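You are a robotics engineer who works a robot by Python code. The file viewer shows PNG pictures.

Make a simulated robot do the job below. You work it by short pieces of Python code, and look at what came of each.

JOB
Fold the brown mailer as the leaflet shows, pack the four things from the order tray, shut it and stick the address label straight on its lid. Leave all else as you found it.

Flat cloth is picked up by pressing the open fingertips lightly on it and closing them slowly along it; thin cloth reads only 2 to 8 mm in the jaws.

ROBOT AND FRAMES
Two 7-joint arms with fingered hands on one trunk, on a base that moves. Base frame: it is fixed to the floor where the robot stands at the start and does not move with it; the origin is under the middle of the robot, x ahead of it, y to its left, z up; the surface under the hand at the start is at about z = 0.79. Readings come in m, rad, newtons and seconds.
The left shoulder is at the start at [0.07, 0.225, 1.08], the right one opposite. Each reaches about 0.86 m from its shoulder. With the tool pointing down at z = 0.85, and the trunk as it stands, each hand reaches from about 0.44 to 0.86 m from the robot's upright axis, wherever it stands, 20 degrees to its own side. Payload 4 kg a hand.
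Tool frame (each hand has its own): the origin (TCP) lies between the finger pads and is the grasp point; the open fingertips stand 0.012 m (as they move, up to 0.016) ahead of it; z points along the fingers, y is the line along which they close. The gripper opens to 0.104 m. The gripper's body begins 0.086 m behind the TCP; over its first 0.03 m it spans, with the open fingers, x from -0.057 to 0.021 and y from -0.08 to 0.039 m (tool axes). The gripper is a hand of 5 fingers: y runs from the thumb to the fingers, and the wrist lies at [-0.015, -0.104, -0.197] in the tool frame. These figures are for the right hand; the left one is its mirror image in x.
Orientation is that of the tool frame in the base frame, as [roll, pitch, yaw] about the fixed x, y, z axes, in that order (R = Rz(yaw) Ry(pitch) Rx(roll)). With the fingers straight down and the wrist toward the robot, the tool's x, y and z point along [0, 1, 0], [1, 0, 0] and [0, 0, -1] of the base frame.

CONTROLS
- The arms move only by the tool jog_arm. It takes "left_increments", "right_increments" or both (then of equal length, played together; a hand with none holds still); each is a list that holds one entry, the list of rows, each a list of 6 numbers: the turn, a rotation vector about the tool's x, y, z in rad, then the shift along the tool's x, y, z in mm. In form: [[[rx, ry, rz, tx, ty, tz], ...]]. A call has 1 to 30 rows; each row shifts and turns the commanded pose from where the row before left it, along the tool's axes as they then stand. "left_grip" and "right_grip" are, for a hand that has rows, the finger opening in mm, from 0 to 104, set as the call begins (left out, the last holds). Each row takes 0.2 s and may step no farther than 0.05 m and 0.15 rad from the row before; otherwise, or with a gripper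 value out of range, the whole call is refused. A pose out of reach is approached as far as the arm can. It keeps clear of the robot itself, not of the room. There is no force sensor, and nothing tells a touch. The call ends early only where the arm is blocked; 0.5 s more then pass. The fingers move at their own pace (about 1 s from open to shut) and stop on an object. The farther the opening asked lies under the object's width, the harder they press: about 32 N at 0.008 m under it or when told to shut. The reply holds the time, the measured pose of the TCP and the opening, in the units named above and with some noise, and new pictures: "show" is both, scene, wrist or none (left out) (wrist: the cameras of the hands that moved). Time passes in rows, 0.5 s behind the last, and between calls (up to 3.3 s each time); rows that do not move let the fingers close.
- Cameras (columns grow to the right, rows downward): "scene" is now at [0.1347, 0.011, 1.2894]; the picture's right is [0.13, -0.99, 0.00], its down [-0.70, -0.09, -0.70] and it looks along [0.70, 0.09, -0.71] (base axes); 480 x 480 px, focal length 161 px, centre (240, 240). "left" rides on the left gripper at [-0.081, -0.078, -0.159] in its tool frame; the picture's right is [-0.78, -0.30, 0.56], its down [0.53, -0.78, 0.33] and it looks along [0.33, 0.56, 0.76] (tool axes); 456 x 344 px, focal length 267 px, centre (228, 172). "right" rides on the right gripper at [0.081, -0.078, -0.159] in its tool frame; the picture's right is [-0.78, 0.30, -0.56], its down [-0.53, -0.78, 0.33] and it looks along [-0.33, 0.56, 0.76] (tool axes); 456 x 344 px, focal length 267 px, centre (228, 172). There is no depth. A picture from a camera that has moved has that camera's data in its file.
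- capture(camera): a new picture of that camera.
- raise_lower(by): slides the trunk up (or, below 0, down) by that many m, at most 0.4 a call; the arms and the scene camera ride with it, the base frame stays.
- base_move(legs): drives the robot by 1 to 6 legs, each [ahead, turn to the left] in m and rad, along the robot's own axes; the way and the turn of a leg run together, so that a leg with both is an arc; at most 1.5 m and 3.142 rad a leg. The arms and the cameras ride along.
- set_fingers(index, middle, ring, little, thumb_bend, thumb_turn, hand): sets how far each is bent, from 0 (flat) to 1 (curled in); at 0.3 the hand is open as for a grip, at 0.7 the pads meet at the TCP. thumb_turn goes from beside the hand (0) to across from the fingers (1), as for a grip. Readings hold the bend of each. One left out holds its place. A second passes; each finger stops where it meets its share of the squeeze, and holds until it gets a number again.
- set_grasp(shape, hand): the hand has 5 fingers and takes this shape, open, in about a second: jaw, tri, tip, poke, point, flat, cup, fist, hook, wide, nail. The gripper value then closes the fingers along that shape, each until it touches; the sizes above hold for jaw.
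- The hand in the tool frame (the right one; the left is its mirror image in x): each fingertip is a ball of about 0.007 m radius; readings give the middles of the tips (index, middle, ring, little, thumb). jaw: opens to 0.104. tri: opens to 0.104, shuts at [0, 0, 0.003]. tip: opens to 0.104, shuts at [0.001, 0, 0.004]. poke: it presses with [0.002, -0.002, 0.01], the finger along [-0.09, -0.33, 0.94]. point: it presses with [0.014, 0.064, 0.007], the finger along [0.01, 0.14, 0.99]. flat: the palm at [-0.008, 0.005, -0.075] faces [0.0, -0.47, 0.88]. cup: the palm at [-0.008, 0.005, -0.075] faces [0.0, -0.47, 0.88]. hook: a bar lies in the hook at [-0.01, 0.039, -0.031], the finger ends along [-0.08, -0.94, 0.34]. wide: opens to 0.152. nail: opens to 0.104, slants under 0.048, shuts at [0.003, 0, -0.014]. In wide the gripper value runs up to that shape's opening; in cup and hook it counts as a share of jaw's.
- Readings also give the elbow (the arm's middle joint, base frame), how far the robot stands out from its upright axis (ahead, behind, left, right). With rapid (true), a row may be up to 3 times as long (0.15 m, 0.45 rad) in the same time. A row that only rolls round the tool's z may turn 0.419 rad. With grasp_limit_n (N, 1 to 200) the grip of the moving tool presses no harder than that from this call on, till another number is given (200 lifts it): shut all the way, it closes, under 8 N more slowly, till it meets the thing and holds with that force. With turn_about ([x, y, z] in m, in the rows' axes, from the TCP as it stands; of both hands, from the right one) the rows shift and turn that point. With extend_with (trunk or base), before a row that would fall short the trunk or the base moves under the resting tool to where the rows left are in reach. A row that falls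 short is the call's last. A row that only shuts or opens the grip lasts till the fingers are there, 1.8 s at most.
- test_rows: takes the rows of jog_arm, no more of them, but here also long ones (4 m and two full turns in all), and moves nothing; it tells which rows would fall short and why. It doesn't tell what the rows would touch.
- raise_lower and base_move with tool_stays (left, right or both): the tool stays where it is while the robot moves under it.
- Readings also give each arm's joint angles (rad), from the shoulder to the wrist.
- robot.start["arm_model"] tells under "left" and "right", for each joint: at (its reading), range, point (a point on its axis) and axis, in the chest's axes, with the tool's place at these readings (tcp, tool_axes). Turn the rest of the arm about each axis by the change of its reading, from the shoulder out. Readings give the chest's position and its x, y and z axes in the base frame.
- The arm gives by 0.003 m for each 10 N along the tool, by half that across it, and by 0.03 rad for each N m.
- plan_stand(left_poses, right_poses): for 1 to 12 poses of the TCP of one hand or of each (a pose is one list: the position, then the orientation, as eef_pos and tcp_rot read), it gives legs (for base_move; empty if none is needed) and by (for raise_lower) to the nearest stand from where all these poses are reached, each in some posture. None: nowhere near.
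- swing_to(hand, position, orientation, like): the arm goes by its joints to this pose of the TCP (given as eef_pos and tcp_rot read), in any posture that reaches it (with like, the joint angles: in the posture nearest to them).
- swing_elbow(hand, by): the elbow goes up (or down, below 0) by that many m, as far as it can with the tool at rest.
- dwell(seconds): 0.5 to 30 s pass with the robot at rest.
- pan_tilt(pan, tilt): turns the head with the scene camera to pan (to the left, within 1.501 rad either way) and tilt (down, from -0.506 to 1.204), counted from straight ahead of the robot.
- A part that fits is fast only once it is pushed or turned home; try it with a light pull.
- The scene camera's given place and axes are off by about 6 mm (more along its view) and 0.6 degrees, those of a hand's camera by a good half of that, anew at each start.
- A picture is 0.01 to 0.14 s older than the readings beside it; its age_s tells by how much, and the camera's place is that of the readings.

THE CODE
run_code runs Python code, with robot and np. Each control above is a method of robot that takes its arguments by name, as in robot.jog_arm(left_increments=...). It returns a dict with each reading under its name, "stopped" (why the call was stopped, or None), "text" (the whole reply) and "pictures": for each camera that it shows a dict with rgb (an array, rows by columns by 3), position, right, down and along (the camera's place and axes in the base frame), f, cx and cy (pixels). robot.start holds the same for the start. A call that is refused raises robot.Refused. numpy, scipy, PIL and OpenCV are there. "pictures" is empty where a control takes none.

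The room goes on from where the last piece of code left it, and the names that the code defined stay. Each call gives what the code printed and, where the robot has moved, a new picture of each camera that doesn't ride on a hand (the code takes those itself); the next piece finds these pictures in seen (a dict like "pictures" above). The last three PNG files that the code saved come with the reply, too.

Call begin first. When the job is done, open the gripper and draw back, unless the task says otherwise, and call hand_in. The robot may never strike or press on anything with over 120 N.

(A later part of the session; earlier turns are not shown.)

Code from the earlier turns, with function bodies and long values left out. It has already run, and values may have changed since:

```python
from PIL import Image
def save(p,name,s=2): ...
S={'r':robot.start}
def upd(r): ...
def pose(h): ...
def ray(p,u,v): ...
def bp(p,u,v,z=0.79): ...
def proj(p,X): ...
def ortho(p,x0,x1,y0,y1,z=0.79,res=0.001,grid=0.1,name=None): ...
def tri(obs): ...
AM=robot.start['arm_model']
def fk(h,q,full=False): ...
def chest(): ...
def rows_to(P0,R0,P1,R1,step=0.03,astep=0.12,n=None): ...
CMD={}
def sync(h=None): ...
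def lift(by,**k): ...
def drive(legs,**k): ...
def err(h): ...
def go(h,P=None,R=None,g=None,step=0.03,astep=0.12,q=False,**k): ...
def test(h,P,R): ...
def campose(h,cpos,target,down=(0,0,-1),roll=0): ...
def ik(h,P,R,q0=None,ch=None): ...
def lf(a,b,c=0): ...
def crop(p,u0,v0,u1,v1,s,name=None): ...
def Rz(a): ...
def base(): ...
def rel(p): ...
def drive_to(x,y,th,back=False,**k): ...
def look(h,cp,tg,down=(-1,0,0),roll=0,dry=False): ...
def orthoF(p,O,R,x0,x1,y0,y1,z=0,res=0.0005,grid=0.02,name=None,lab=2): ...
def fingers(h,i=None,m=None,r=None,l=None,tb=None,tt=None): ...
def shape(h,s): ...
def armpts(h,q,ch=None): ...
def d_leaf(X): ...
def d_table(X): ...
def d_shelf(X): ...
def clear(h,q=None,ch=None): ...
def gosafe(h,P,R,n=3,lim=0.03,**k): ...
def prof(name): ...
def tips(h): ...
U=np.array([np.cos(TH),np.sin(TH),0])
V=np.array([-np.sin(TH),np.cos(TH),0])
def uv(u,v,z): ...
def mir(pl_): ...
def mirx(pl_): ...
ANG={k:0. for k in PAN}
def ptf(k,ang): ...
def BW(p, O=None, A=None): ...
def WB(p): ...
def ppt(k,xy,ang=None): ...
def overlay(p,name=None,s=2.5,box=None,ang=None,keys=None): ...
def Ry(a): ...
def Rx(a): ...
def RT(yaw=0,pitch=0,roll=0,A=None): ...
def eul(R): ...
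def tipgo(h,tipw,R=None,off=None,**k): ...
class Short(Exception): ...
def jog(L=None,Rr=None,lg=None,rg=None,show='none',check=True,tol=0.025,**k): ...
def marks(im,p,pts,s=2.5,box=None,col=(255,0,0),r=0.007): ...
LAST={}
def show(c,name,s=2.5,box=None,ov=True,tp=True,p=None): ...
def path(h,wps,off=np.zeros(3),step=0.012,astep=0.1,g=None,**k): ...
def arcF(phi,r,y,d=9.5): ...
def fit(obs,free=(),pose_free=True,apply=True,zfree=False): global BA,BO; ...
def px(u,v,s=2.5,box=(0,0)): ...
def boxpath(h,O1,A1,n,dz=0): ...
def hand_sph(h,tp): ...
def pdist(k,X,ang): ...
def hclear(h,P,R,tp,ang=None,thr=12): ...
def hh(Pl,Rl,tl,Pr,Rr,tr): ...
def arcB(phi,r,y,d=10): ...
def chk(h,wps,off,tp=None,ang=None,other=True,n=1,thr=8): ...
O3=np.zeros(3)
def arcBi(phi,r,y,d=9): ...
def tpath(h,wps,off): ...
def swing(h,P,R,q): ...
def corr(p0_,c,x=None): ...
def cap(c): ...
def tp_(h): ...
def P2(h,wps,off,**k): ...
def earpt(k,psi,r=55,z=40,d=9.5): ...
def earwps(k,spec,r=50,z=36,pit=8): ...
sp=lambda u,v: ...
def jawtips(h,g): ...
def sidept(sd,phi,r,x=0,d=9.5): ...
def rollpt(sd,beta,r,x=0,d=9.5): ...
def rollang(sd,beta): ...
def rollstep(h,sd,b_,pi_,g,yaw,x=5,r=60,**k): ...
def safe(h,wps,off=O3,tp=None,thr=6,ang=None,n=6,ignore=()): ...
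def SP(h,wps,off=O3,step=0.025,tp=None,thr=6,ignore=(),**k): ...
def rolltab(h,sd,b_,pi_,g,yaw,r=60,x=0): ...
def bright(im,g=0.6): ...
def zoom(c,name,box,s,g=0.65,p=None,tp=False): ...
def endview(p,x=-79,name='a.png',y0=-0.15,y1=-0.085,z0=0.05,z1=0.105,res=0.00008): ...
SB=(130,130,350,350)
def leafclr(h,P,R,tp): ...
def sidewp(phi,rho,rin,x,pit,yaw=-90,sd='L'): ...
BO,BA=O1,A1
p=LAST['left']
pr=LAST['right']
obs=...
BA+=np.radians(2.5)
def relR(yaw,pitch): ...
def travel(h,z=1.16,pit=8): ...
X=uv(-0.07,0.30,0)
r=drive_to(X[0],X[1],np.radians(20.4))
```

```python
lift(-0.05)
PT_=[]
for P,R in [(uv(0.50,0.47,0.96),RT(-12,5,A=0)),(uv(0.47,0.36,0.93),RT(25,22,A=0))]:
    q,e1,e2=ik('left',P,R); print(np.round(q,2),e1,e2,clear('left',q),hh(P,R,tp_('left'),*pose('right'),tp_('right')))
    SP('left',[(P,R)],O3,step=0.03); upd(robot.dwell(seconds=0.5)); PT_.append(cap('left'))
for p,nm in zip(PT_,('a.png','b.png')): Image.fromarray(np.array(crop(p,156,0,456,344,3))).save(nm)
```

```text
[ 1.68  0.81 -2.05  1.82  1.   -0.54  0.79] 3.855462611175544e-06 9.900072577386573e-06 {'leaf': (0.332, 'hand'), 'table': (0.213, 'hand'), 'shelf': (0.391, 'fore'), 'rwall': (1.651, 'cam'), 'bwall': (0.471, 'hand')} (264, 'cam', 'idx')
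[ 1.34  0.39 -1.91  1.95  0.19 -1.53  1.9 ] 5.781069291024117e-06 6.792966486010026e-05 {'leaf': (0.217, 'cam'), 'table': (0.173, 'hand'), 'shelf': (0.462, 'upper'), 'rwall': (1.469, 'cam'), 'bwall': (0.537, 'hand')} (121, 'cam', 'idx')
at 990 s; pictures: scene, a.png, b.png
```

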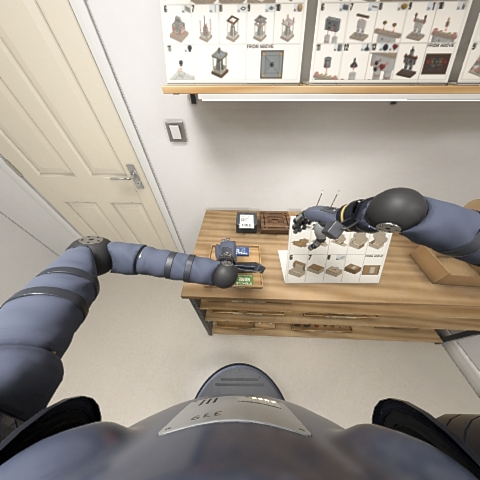

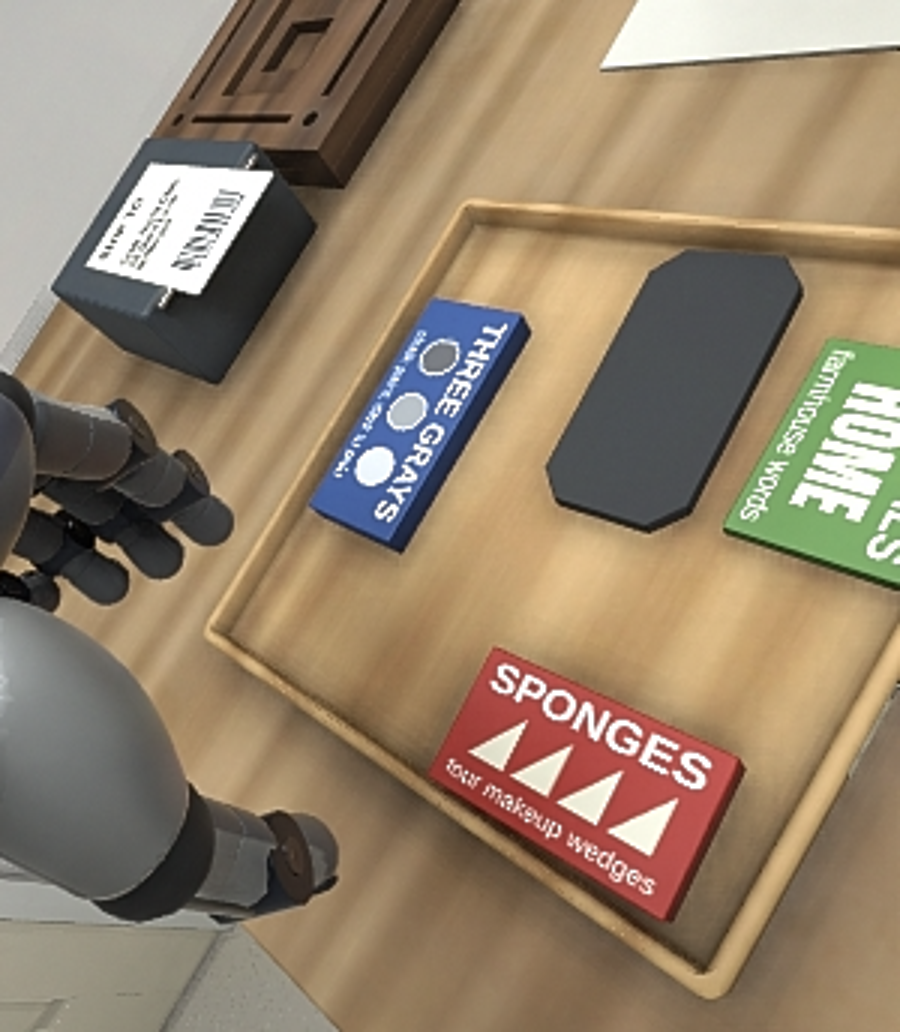

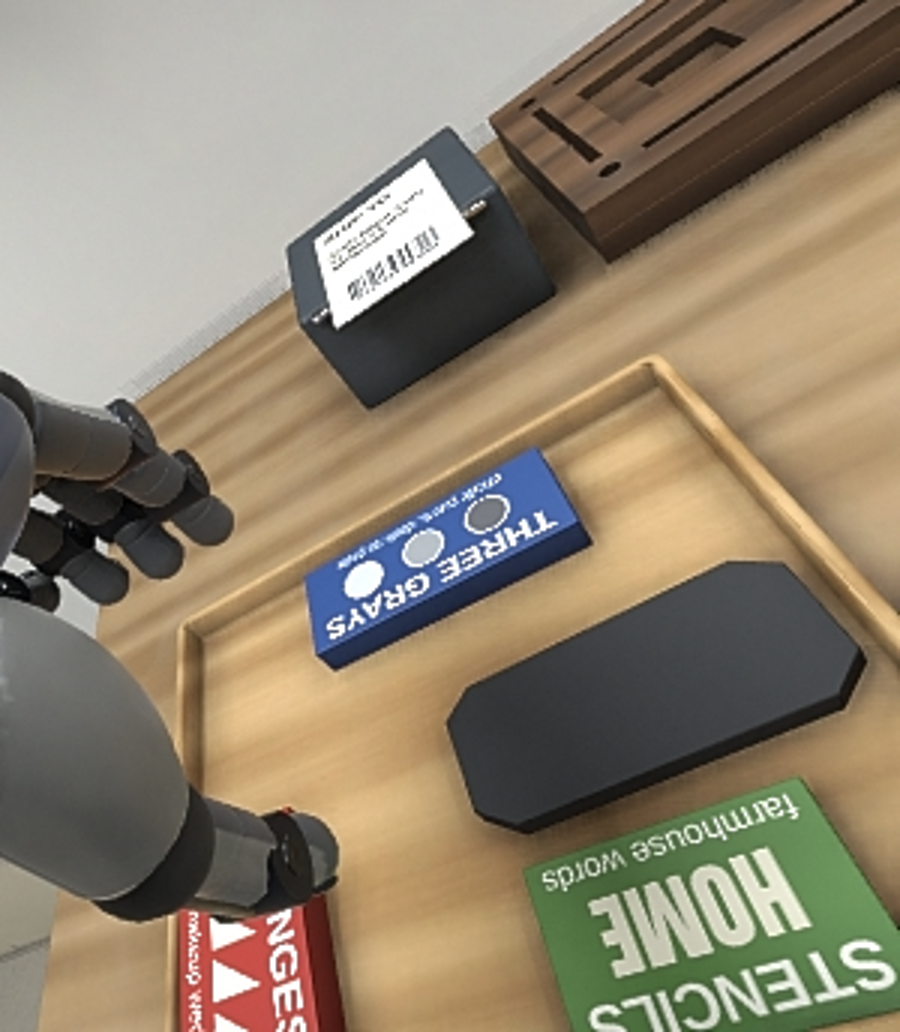

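```python
pa,pb=PT_; pc=LAST['left']
def UVZ(X): X=np.asarray(X); return np.round(np.stack([X@U,X@V,X[...,2]],-1)*1000,1)
def T2(a,b,c=None):
    o=[]
    if a: o.append((pa,*px(*a,3,(156,0))))
    if b: o.append((pb,*px(*b,3,(156,0))))
    if c: o.append((pc,*px(*c,2)))
    X,r=tri(o); return X,np.abs(r).max()
D={'blue FR':((433,298),(540,448),(674,256)),'blue NR':((523,317),(580,522),(714,270)),'blue NL':((390,543),(318,655),(641,361)),'blue FL':((308,503),(305,575),(606,341)),'blue NRb':((531,332),(594,545)),'blue NLb':((402,554),(335,672)),
'pl FRl':((648,272),(727,561)),'pl FRs':((687,250),(783,563)),'pl NRs':((787,257),(862,648)),'pl NRl':((800,290),(838,690)),'pl NLl':((688,508),(525,822)),'pl NLs':((648,527),(478,808)),'pl FLs':((555,500),(446,725)),'pl FLl':((545,468),(467,687)),'pl NLlb':((691,514),(528,833)),
'gr FR':((830,338),(800,778),(838,305)),'gr FL':((724,523),(525,868),(780,371)),
'red FR':((495,647),None,(680,409)),'red NR':((738,757),None,(765,457)),'red NL':((665,920),None,(729,510)),'red FL':((430,778),None,(644,453)),
'rim FR':((468,203),(652,358),(694,213)),'rim FL':((208,632),(180,628),(552,388)),'rim NL':((712,992),None,(742,537)),
'lab FL':((87,265),(315,238)),'lab FR':((150,163),(425,158)),'lab NR':((274,171),(473,236)),'lab NL':((200,295),(336,327))}
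TR={}
for k,v in D.items():
    X,r=T2(*v); TR[k]=X; print(k,UVZ(X),round(r,1))
```

```text
blue FR [625.3 281.3 808.1] 0.5
blue NR [574.7 281.5 809.4] 1.4
blue NL [573.4 400.9 809.7] 1.2
blue FL [623.  401.3 810.8] 0.9
blue NRb [575.  282.  795.2] 0.4
blue NLb [573.9 401.5 795.2] 0.8
pl FRl [536.1 248.5 803.3] 0.6
pl FRs [526.  236.3 803.9] 0.8
pl NRs [490.1 234.4 803.5] 1.2
pl NRl [481.7 245.6 801. ] 2.3
pl NLl [477.8 340.5 799.1] 1.8
pl NLs [485.8 353.2 802. ] 2.0
pl FLs [521.  355.9 802.5] 0.8
pl FLl [532.1 344.3 802.5] 1.1
pl NLlb [476.3 341.4 796. ] 1.3
gr FR [462.4 265.3 802.7] 1.4
gr FL [462.6 343.1 804.4] 1.2
red FR [494.3 424.1 840.2] 0.1
red NR [421.9 417.3 822.8] 0.5
red NL [417.9 469.3 821.2] 0.7
red FL [491.8 474.2 841.5] 1.6
rim FR [638.1 227.  810.1] 1.3
rim FL [635.9 480.  811.5] 1.1
rim NL [402.1 479.8 807.2] 0.6
lab FL [831.  332.5 865.2] 1.3
lab FR [832.6 256.2 864.4] 0.8
lab NR [713.9 258.7 865.4] 0.2
lab NL [714.2 334.5 865. ] 1.2
at 990 s; pictures: none, as the robot has not moved
```

```python
for nm,(u_,v_) in {'gr NL':(838,406),'gr NR':(896,330),'gr FR':(838,305),'gr FL':(780,371)}.items(): print(nm,UVZ(bp(pc,*px(u_,v_,2),z=0.8035)))
for z in (0.815,0.82):
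    print(z,[UVZ(bp(pa,*px(u_,v_,3,(156,0)),z=z)).tolist() for u_,v_ in [(495,647),(738,757),(665,920),(430,778)]])
def RU(yaw=0,pitch=0,roll=0): return RT(yaw+20.4,pitch,roll,A=0)
Pg=uv(0.432,0.304,0.90); Rg=RU(-90,0)
for P in (Pg,uv(0.432,0.304,0.805)):
    q,e1,e2=ik('left',P,Rg); print(np.round(q,2),e1,e2,clear('left',q),hh(P,Rg,tp_('left'),*pose('right'),tp_('right')))
go('left',Pg,Rg,g=96,step=0.03)
upd(robot.dwell(seconds=0.5)); p=cap('left'); pG=p
im=np.array(crop(p,0,0,456,344,2)); marks(im,p,tips('left'),2,None); Image.fromarray(im).save('a.png')
Rt=Rz(np.radians(20.4))
orthoF(p,np.array([0,0,0.8035]),Rt,0.38,0.56,0.20,0.44,res=0.0003,grid=0.02,name='b.png',lab=1)
```

```text
gr NL [410.5 346.3 803.5]
gr NR [413.6 268.2 803.5]
gr FR [461.  265.7 803.5]
gr FL [463.1 342.  803.5]
0.815 [[505.3, 421.7, 815.0], [423.2, 417.0, 815.0], [419.2, 470.2, 815.0], [501.4, 475.8, 815.0]]
0.82 [[503.1, 422.2, 820.0], [422.4, 417.5, 820.0], [418.5, 469.9, 820.0], [499.3, 475.4, 820.0]]
[ 1.09  0.42 -1.34  1.51  1.51 -1.02 -0.66] 0.00010494105790268488 0.0004448242470125218 {'leaf': (0.167, 'hand'), 'table': (0.155, 'hand'), 'shelf': (0.386, 'fore'), 'rwall': (1.509, 'hand'), 'bwall': (0.508, 'fore')} (159, 'mid', 'idx')
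[ 0.89  0.34 -1.28  1.32  1.42 -0.97 -0.85] 2.760267347135139e-05 0.00024077346254757406 {'leaf': (0.154, 'hand'), 'table': (0.06, 'hand'), 'shelf': (0.451, 'fore'), 'rwall': (1.509, 'hand'), 'bwall': (0.508, 'fore')} (226, 'wrist', 'idx')
left at [0.297  0.4337 0.8998] err [-1.9 -1.8 -0.2] [ 0.2  0.2 -0.2] w 0.0953
at 994 s; pictures: scene, a.png, b.png
```

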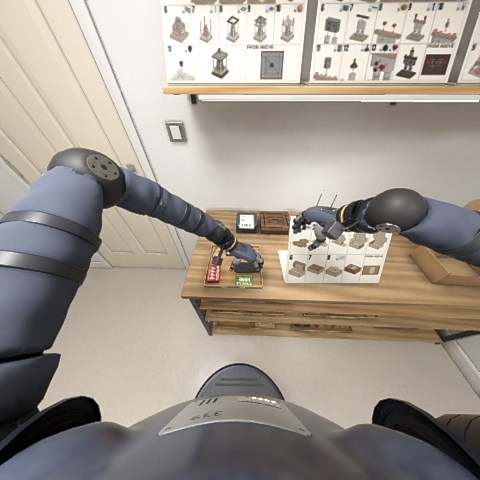

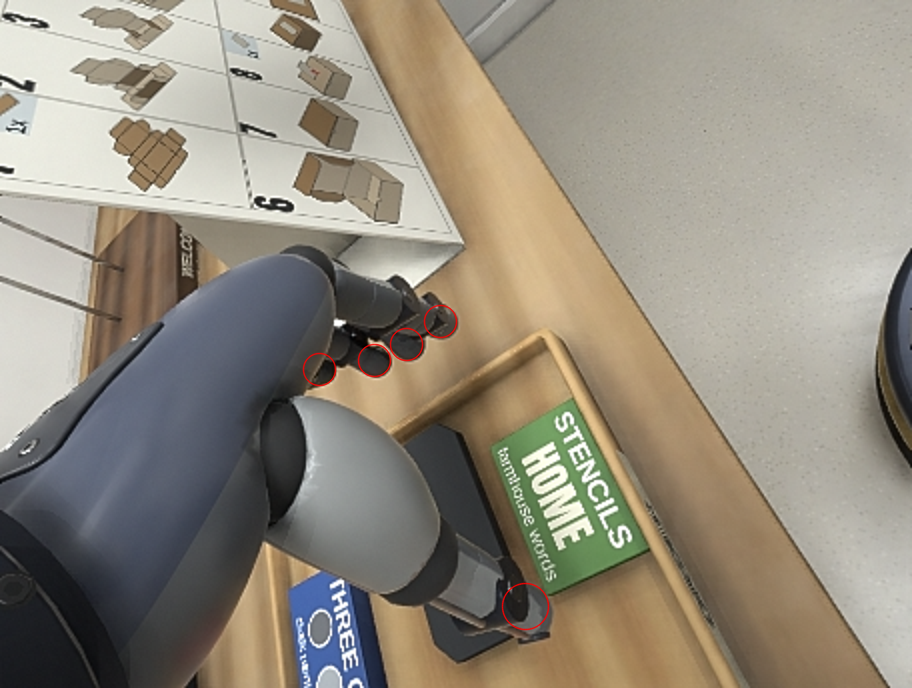

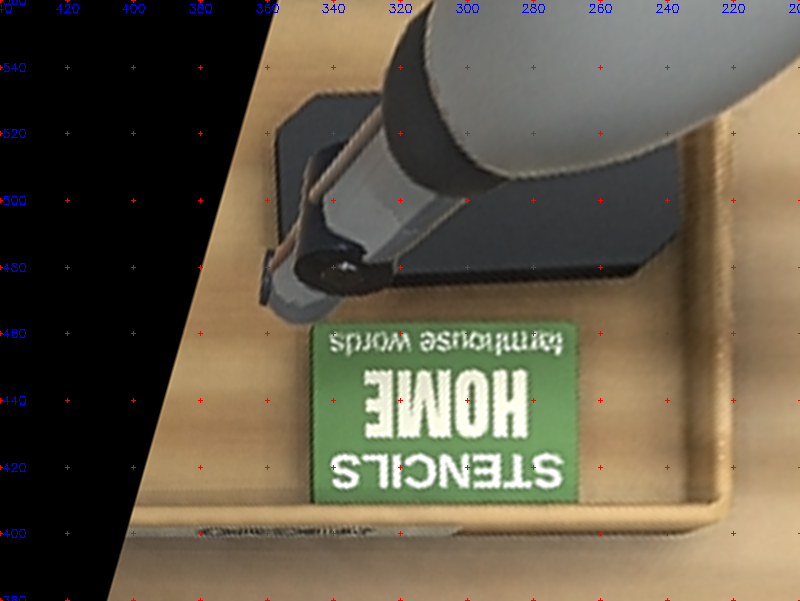

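```python
go('left',uv(0.431,0.3065,0.825),RU(-90,-1),g=94,step=0.015)
go('left',uv(0.431,0.3065,0.8045),step=0.005)
print(UVZ(tips('left')))
jog(L=[[0,0,0,0,0,0]]*3,lg=0,grasp_limit_n=15); upd(robot.dwell(seconds=0.8))
print(UVZ(tips('left')),S['r']['left_gripper_width'])
show('left','a.png',2,ov=False)
go('left',CMD['left'][0]+[0,0.0,0.05]+0.004*U,step=0.008); upd(robot.dwell(seconds=0.5))
show('left','b.png',2,ov=False); print(S['r']['left_gripper_width'])
```

```text
left at [0.2951 0.4357 0.8253] err [-2.  -1.8  0.3] [-0.3  0.2 -0.2] w 0.0934
left at [0.2962 0.4357 0.8069] err [-0.9 -1.8  2.4] [-0.8 -0.2 -0.2] w 0.0924
[[424.3 251.4 802.2]
 [439.6 251.6 802.4]
 [456.8 250.2 806.8]
 [472.6 251.1 824.2]
 [429.5 360.1 803.9]]
[[424.3 257.9 805.3]
 [441.  258.9 806.2]
 [458.9 260.4 808.6]
 [471.7 264.9 820.7]
 [430.8 347.  806.3]] 0.0738
left at [0.2993 0.439  0.8534] err [-1.6  0.1 -1.1] [ 0.1  0.2 -0.2] w 0.0738
0.0738
at 1002 s; pictures: scene, a.png, b.png
```

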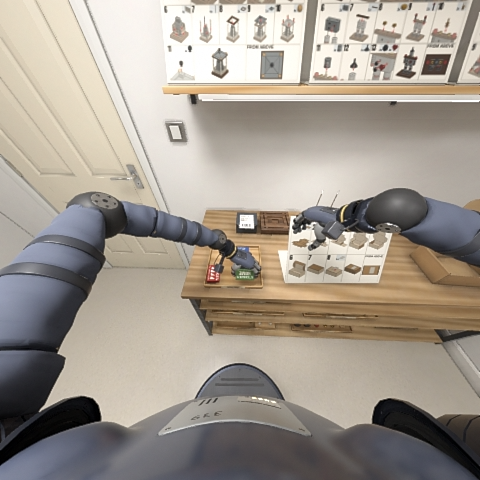

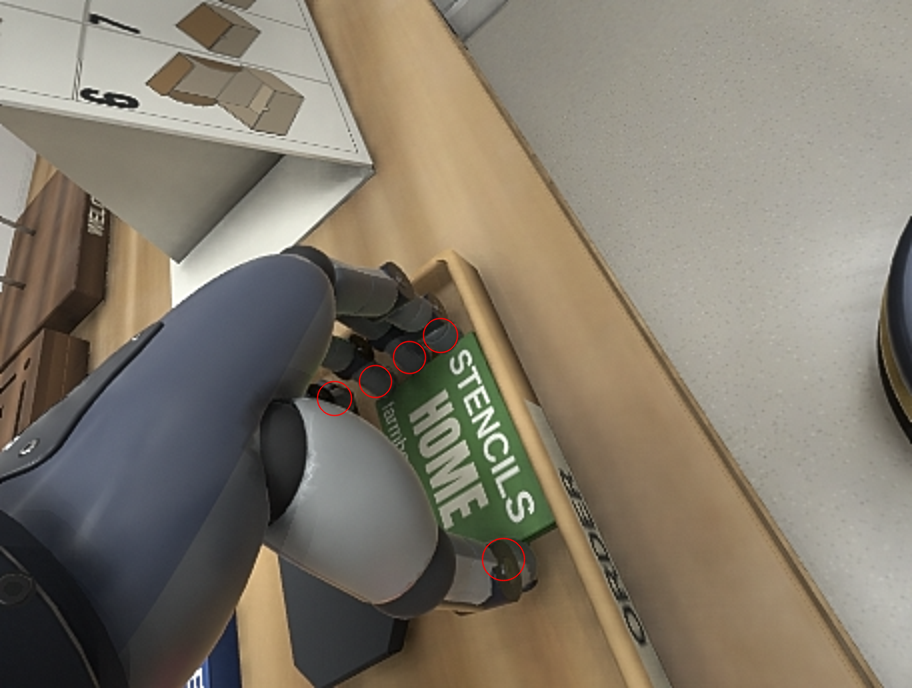

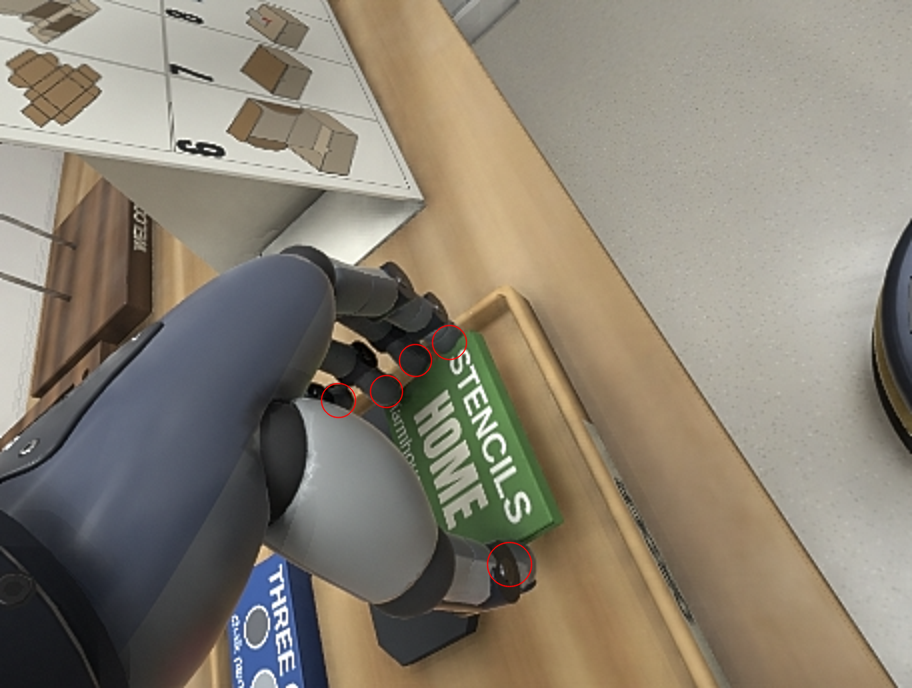

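```python
pHold=LAST['left']
go('left',uv(0.47,0.48,0.93),RU(-65,0),step=0.02)
Pp=uv(0.5065,0.299,0.90); Rp=RU(2,0)
for P in (Pp,uv(0.5065,0.299,0.805)):
    q,e1,e2=ik('right',P,Rp); print(np.round(q,2),e1,e2,clear('right',q),hh(*pose('left'),tp_('left'),P,Rp,tp_('right')))
go('right',g=74,q=True,grasp_limit_n=200)
SP('right',[(uv(0.44,0.22,1.05),RU(15,5)),(Pp,Rp),(uv(0.5065,0.299,0.83),RU(2,-1))],O3,step=0.025)
upd(robot.dwell(seconds=0.5)); print(UVZ(tips('right')),clear('right'))
show('left','a.png',2,ov=False); show('right','b.png',2,ov=False); print(S['r']['left_gripper_width'])
```

```text
left at [0.2739 0.6114 0.9298] err [ 0.7 -2.3 -0.2] [ 0.1  0.3 -0.3] w 0.0748
[ 1.2   0.39 -1.55  1.65  0.58 -1.31  1.38] 5.123025409627865e-06 3.8659702112603256e-05 {'leaf': (0.12, 'hand'), 'table': (0.155, 'hand'), 'shelf': (0.421, 'fore'), 'rwall': (1.159, 'upper'), 'bwall': (0.468, 'hand')} (65, 'palm', 'cam')
[ 1.02  0.34 -1.58  1.47  0.41 -1.15  1.4 ] 6.687787103212092e-06 4.3939014264755386e-05 {'leaf': (0.114, 'hand'), 'table': (0.06, 'hand'), 'shelf': (0.482, 'fore'), 'rwall': (1.176, 'upper'), 'bwall': (0.468, 'hand')} (44, 'idx', 'cam')
[[549.9 304.9 823.5]
 [549.7 287.4 823.1]
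 [552.8 272.  825.8]
 [550.4 256.5 840.3]
 [461.3 297.3 824.9]] {'leaf': (0.113, 'hand'), 'table': (0.083, 'hand'), 'shelf': (0.464, 'fore'), 'rwall': (1.172, 'upper'), 'bwall': (0.468, 'hand')}
0.0743
at 1010 s; pictures: scene, a.png, b.png
```

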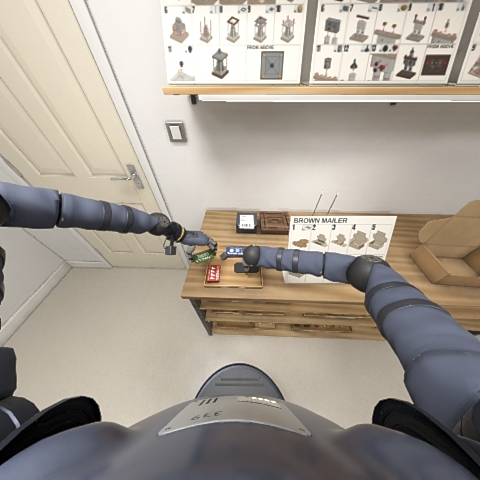

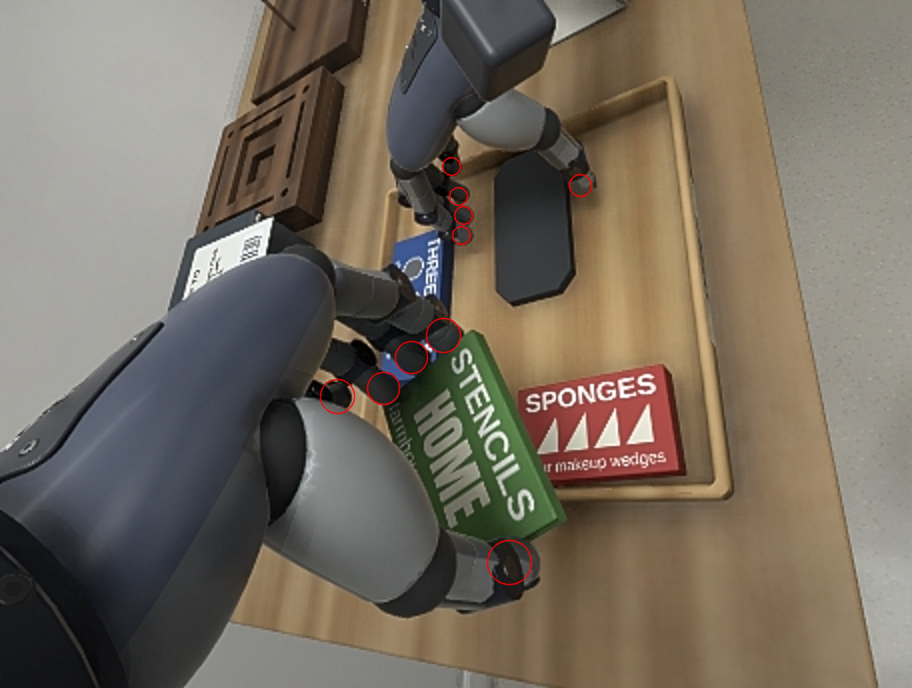

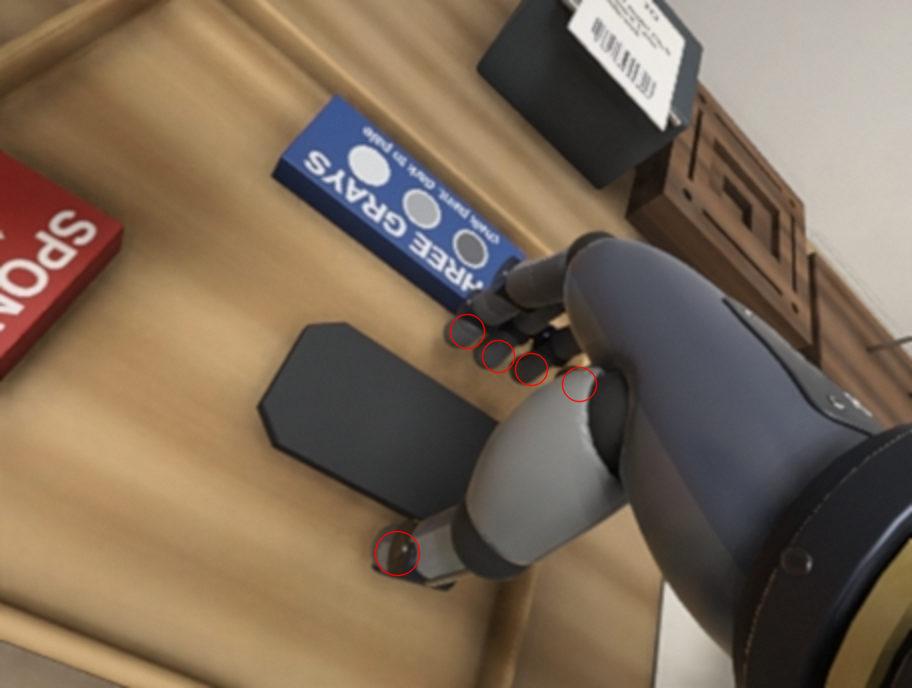

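```python
go('right',uv(0.5065,0.299,0.803),g=68,step=0.006); print(UVZ(tips('right')))
jog(Rr=[[0,0,0,0,0,0]]*3,rg=0,grasp_limit_n=10); upd(robot.dwell(seconds=0.8))
print(UVZ(tips('right')),S['r']['right_gripper_width'])
go('right',CMD['right'][0]+[0,0,0.03],step=0.005); upd(robot.dwell(seconds=0.5))
zoom('left','a.png',(170,20,340,180),5,g=0.8); show('right','b.png',2,ov=False); print(S['r']['right_gripper_width'],tp_('right'))
```

```text
right at [0.3718 0.4572 0.8082] err [1.3 0.4 5.2] [ 0.3 -0.9  0. ] w 0.0668
[[548.6 306.5 803.6]
 [548.1 289.9 804.8]
 [550.6 272.9 807.9]
 [553.5 257.7 820.8]
 [465.9 297.3 805. ]]
[[542.6 305.6 804.3]
 [541.3 289.4 803.4]
 [540.8 272.2 808.7]
 [539.6 257.9 819.8]
 [475.5 299.  805.5]] 0.0517
right at [0.3702 0.4561 0.8311] err [-0.3 -0.7 -1.9] [ 0.  -0.   0.1] w 0.0501
0.0501 [[ 0.0056  0.0331  0.0036]
 [-0.0102  0.032   0.0042]
 [-0.0269  0.0307  0.    ]
 [-0.0419  0.0296 -0.0123]
 [ 0.001  -0.034   0.0035]]
at 1015 s; pictures: scene, a.png, b.png
```

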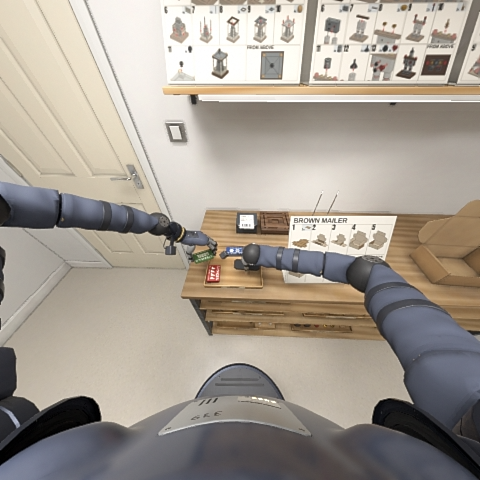

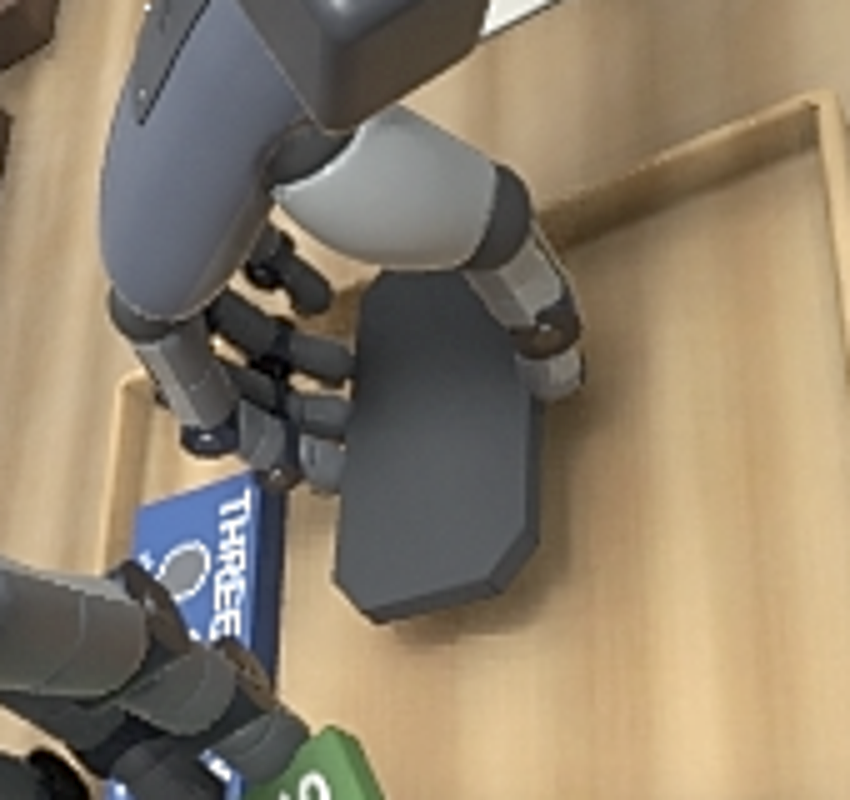

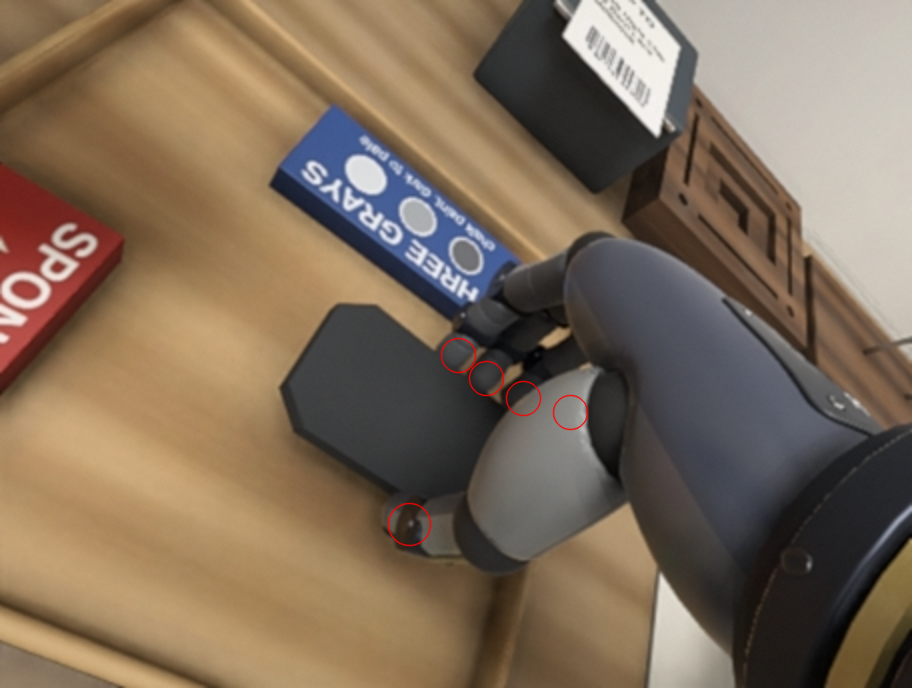

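```python
p0l=cap('left'); p0r=cap('right')
rows=[[0,0,0,0,0,-12],[0,0,0,0,0,12],[0,0,0,10,0,0],[0,0,0,-10,0,0],[0,0,0,0,10,0],[0,0,0,0,-10,0]]*2
jog(L=rows,Rr=rows); upd(robot.dwell(seconds=6))
p1l=cap('left'); p1r=cap('right')
a=np.hstack([np.array(crop(p0l,170,140,320,300,3)),np.array(crop(p1l,170,140,320,300,3))]); b=np.hstack([np.array(crop(p0r,120,130,270,290,3)),np.array(crop(p1r,120,130,270,290,3))])
Image.fromarray(np.vstack([a,b])).save('a.png'); print(S['r']['left_gripper_width'],S['r']['right_gripper_width'])
```

```text
0.0727 0.0502
at 1024 s; pictures: scene, a.png
```

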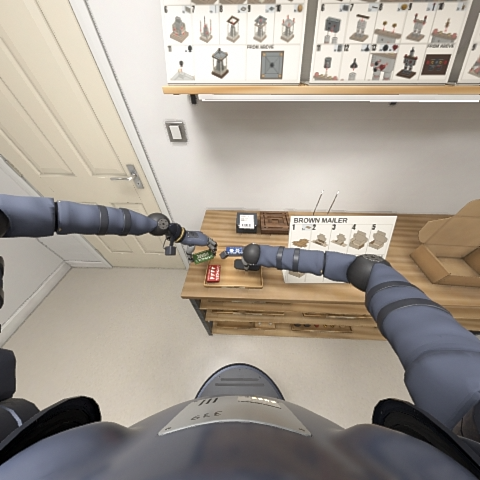

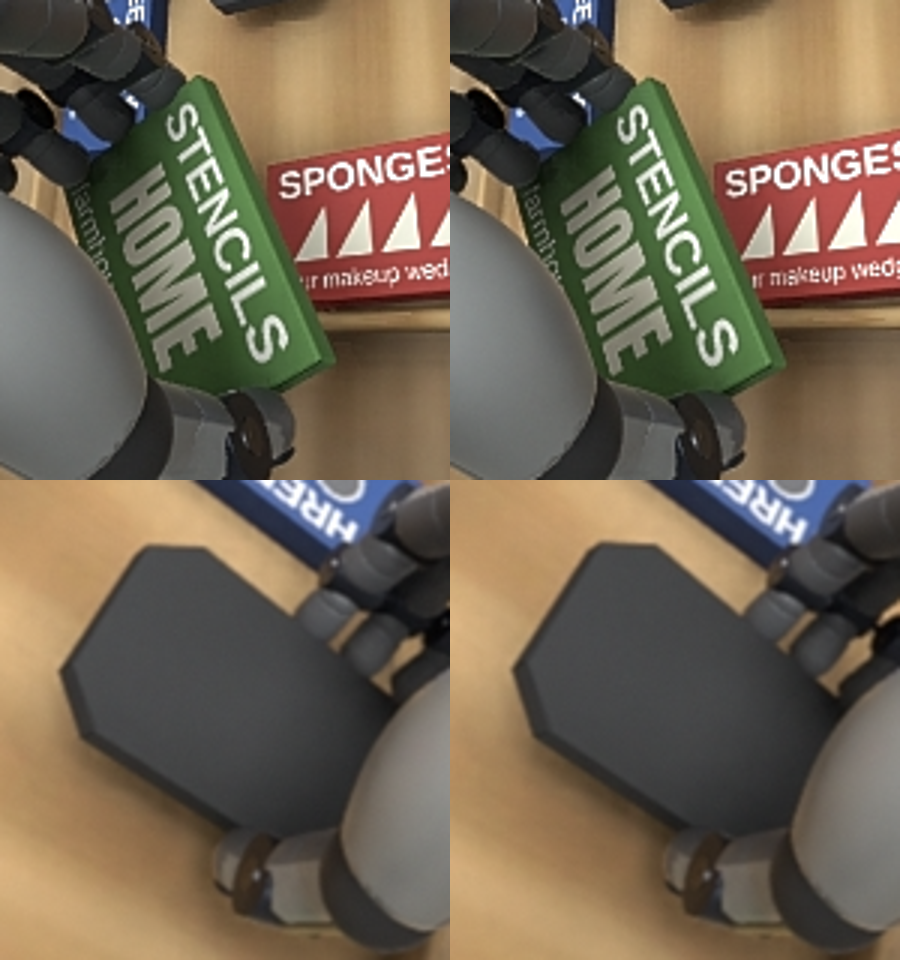

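```python
jog(L=[[0,0,0,0,0,0]],lg=0,grasp_limit_n=9)
def totravel():
    Pl,Rl=travel('left',1.12,0); Pr,Rr_=travel('right',1.12,0)
    SP('left',[(Pl,Rl)],O3,step=0.03)
    SP('right',[(CMD['right'][0]+[0,0,0.10],None),(Pr,Rr_)],O3,step=0.03)
    lift(1.30-S['r']['chest position'][2])
    print(clear('left'),clear('right'),S['r']['left_gripper_width'],S['r']['right_gripper_width'])
totravel()
TRAYSTAND=(base()[0].copy(),base()[1])
X=uv(-0.08,-0.56,0)
r=drive_to(X[0],X[1],np.radians(10)); print(r.get('stopped'),S['r']['left_gripper_width'],S['r']['right_gripper_width'])
print(clear('left'),clear('right'))
show('scene','a.png',3.5,SB); show('left','b.png',2); show('right','c.png',2)
```

```text
Traceback (most recent call last):
  File "code86", line 16, in SP
    safe(h,wps,off,tp,thr,ignore=ignore); return P2(h,wps,off,step=step,**k)
                                                 ~~^^^^^^^^^^^^^^^^^^^^^^^^^
  File "code55", line 2, in P2
    def P2(h,wps,off,**k): return path(h,[w_[:2] for w_ in wps],off,**k)
                                  ~~~~^^^^^^^^^^^^^^^^^^^^^^^^^^^^^^^^^^
  File "code28", line 8, in path
    r=jog(L=rows,lg=g,**k) if h=='left' else jog(Rr=rows,rg=g,**k)
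      ~~~^^^^^^^^^^^^^^^^^
  File "code25", line 11, in jog
    if 'fall short' in tx: raise Short(tx.split('\n')[0])
                           ^^^^^^^^^^^^^^^^^^^^^^^^^^^^^^
Short: left hand would fall short: row 6, 7, 8 (row 6: joint 6, 7 at its end (1 is at the shoulder); short by 0.011 m and 0.035 rad; another posture of the arm reaches the last pose; with extend_with the robot looks for a place from which the rows are in reach)
at 1025 s; pictures: scene
```

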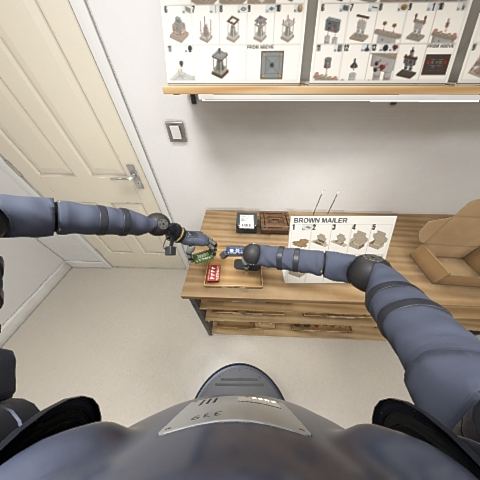

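```python
print(S['r']['left_joint angles'],S['r']['right_joint angles'],np.round(AM['left']['range'],2).tolist())
def totravel():
    dz=S['r']['chest position'][2]-1.25
    Pl,Rl=rel([0.50,0.20,0.99+dz]),relR(-45,0); Pr,Rr_=rel([0.48,-0.12,0.99+dz]),relR(35,0)
    SP('left',[(Pl,Rl)],O3,step=0.03)
    SP('right',[(CMD['right'][0]+[0,0,0.08],None),(Pr,Rr_)],O3,step=0.03)
    lift(1.41-S['r']['chest position'][2])
    print(clear('left'),clear('right'),S['r']['left_gripper_width'],S['r']['right_gripper_width'],S['r']['stands out'],S['r']['left_elbow'],S['r']['right_elbow'],pose('right')[0])
totravel()
```

```text
[1.831, 0.7, -2.353, 1.66, -0.836, 0.394, 2.346] [1.114, 0.358, -1.623, 1.517, 0.51, -1.176, 1.408] [[-1.15, 2.97], [-0.4, 2.57], [-2.57, 2.57], [0.03, 2.51], [-2.86, 2.86], [-2.01, 2.01], [-3.0, 3.0]]
{'leaf': (0.432, 'hand'), 'table': (0.379, 'upper'), 'shelf': (0.341, 'hand'), 'rwall': (1.71, 'upper'), 'bwall': (0.535, 'hand')} {'leaf': (0.201, 'hand'), 'table': (0.399, 'hand'), 'shelf': (0.355, 'hand'), 'rwall': (1.011, 'upper'), 'bwall': (0.549, 'hand')} 0.0739 0.0495 [0.571, 0.27, 0.473, 0.542] [-0.126, 0.7205, 1.1628] [0.2642, -0.0722, 1.3665] [0.3169 0.3356 1.1438]
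at 1035 s; pictures: scene
```

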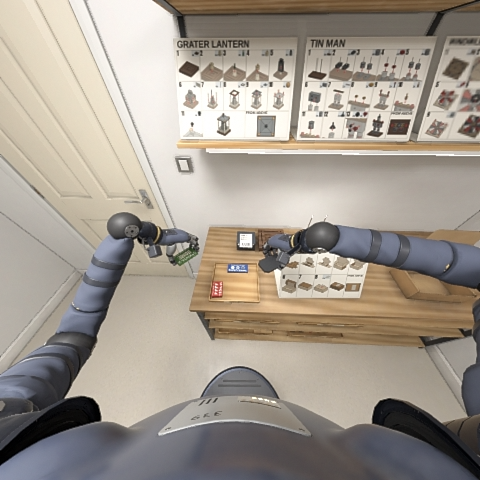

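```python
TRAYSTAND=(base()[0].copy(),base()[1])
X=uv(-0.08,-0.56,0)
r=drive_to(X[0],X[1],np.radians(10)); print(r.get('stopped'),S['r']['left_gripper_width'],S['r']['right_gripper_width'])
print(clear('left'),clear('right'),S['r']['left_joint angles'],S['r']['right_joint angles'])
show('scene','a.png',3.5,SB); show('left','b.png',2); show('right','c.png',2)
```

```text
base [0.1149, -0.5581, 0.176]
None 0.0748 0.0488
{'leaf': (0.218, 'hand'), 'table': (0.351, 'upper'), 'shelf': (0.324, 'hand'), 'rwall': (0.754, 'hand'), 'bwall': (0.517, 'hand')} {'leaf': (0.528, 'hand'), 'table': (0.401, 'hand'), 'shelf': (0.407, 'hand'), 'rwall': (0.087, 'upper'), 'bwall': (0.604, 'hand')} [0.457, 0.562, -0.218, 2.018, -2.183, 1.618, 2.946] [1.377, 0.935, -1.562, 2.154, 0.974, -1.004, 0.75]
at 1047 s; pictures: scene, a.png, b.png, c.png
```

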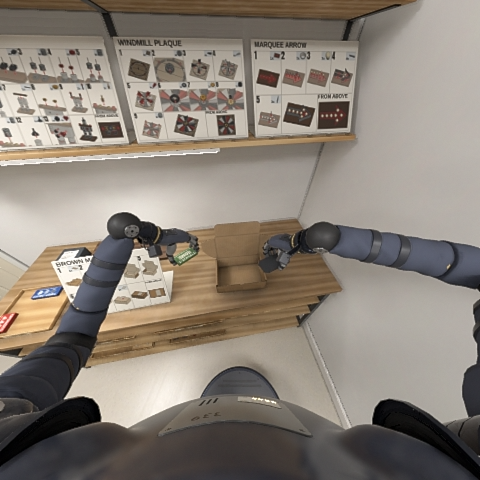

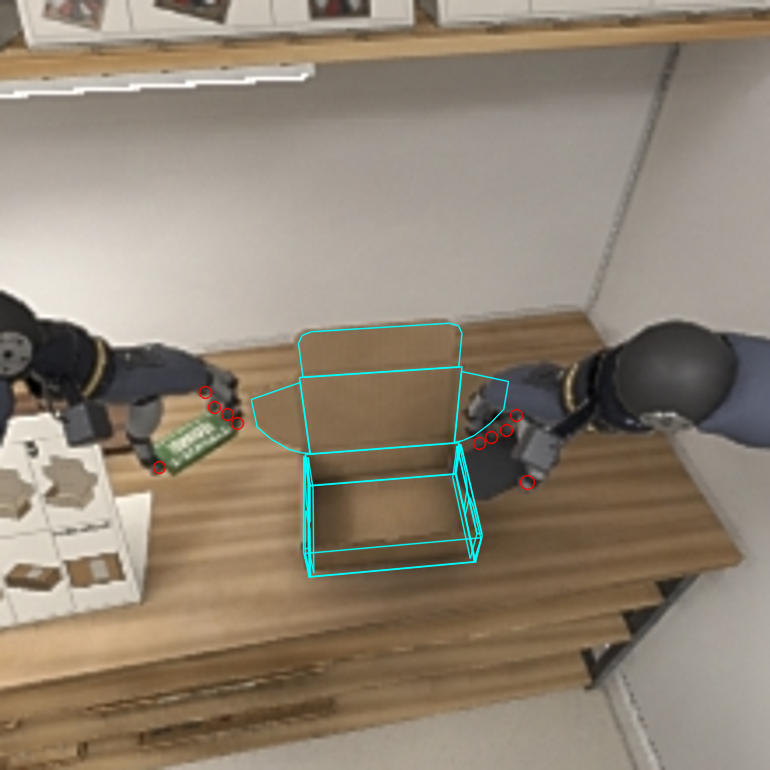

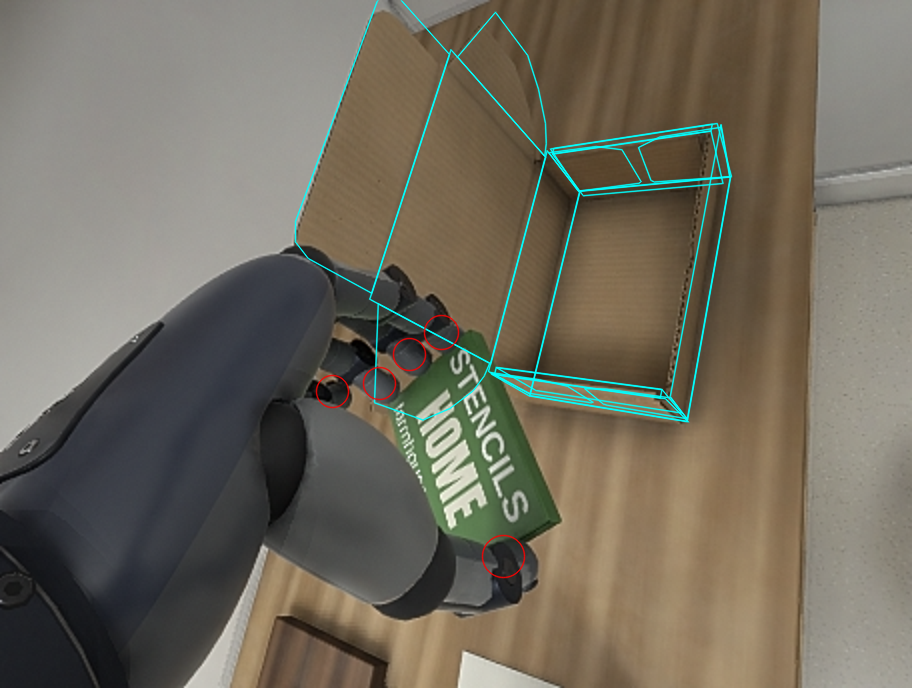

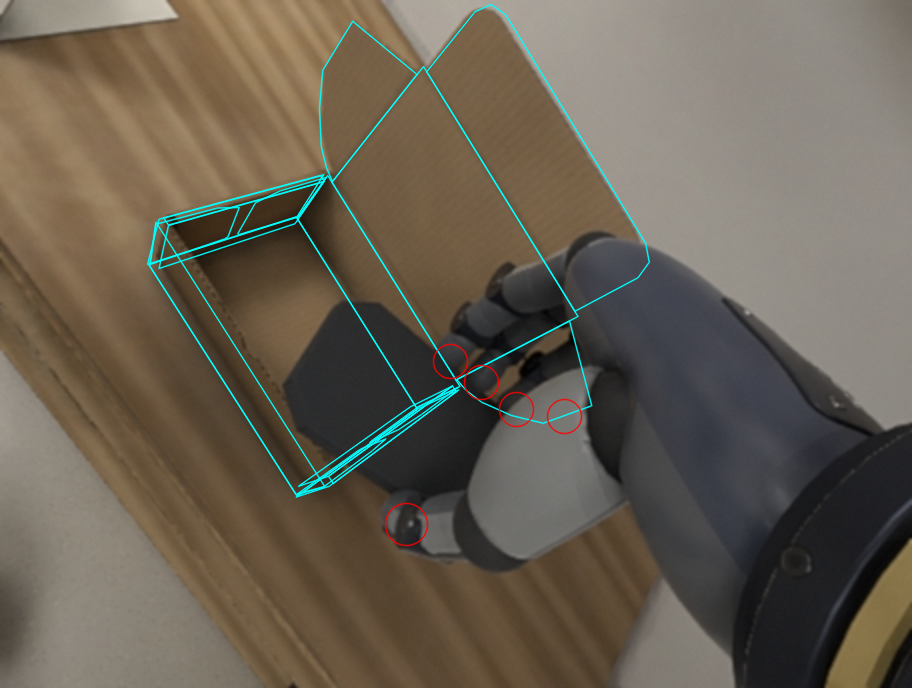

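```python
lift(-0.17); print(clear('left'),clear('right'),pose('left')[0])
upd(robot.dwell(seconds=0.5))
show('left','b.png',2); zoom('left','a.png',(250,0,456,200),4.5,p=LAST['left']); show('right','c.png',2)
```

```text
{'leaf': (0.147, 'hand'), 'table': (0.207, 'upper'), 'shelf': (0.388, 'fore'), 'rwall': (0.754, 'hand'), 'bwall': (0.517, 'hand')} {'leaf': (0.492, 'hand'), 'table': (0.231, 'hand'), 'shelf': (0.485, 'hand'), 'rwall': (0.087, 'upper'), 'bwall': (0.604, 'hand')} [ 0.5705 -0.2752  0.9758]
at 1050 s; pictures: scene, b.png, a.png, c.png
```

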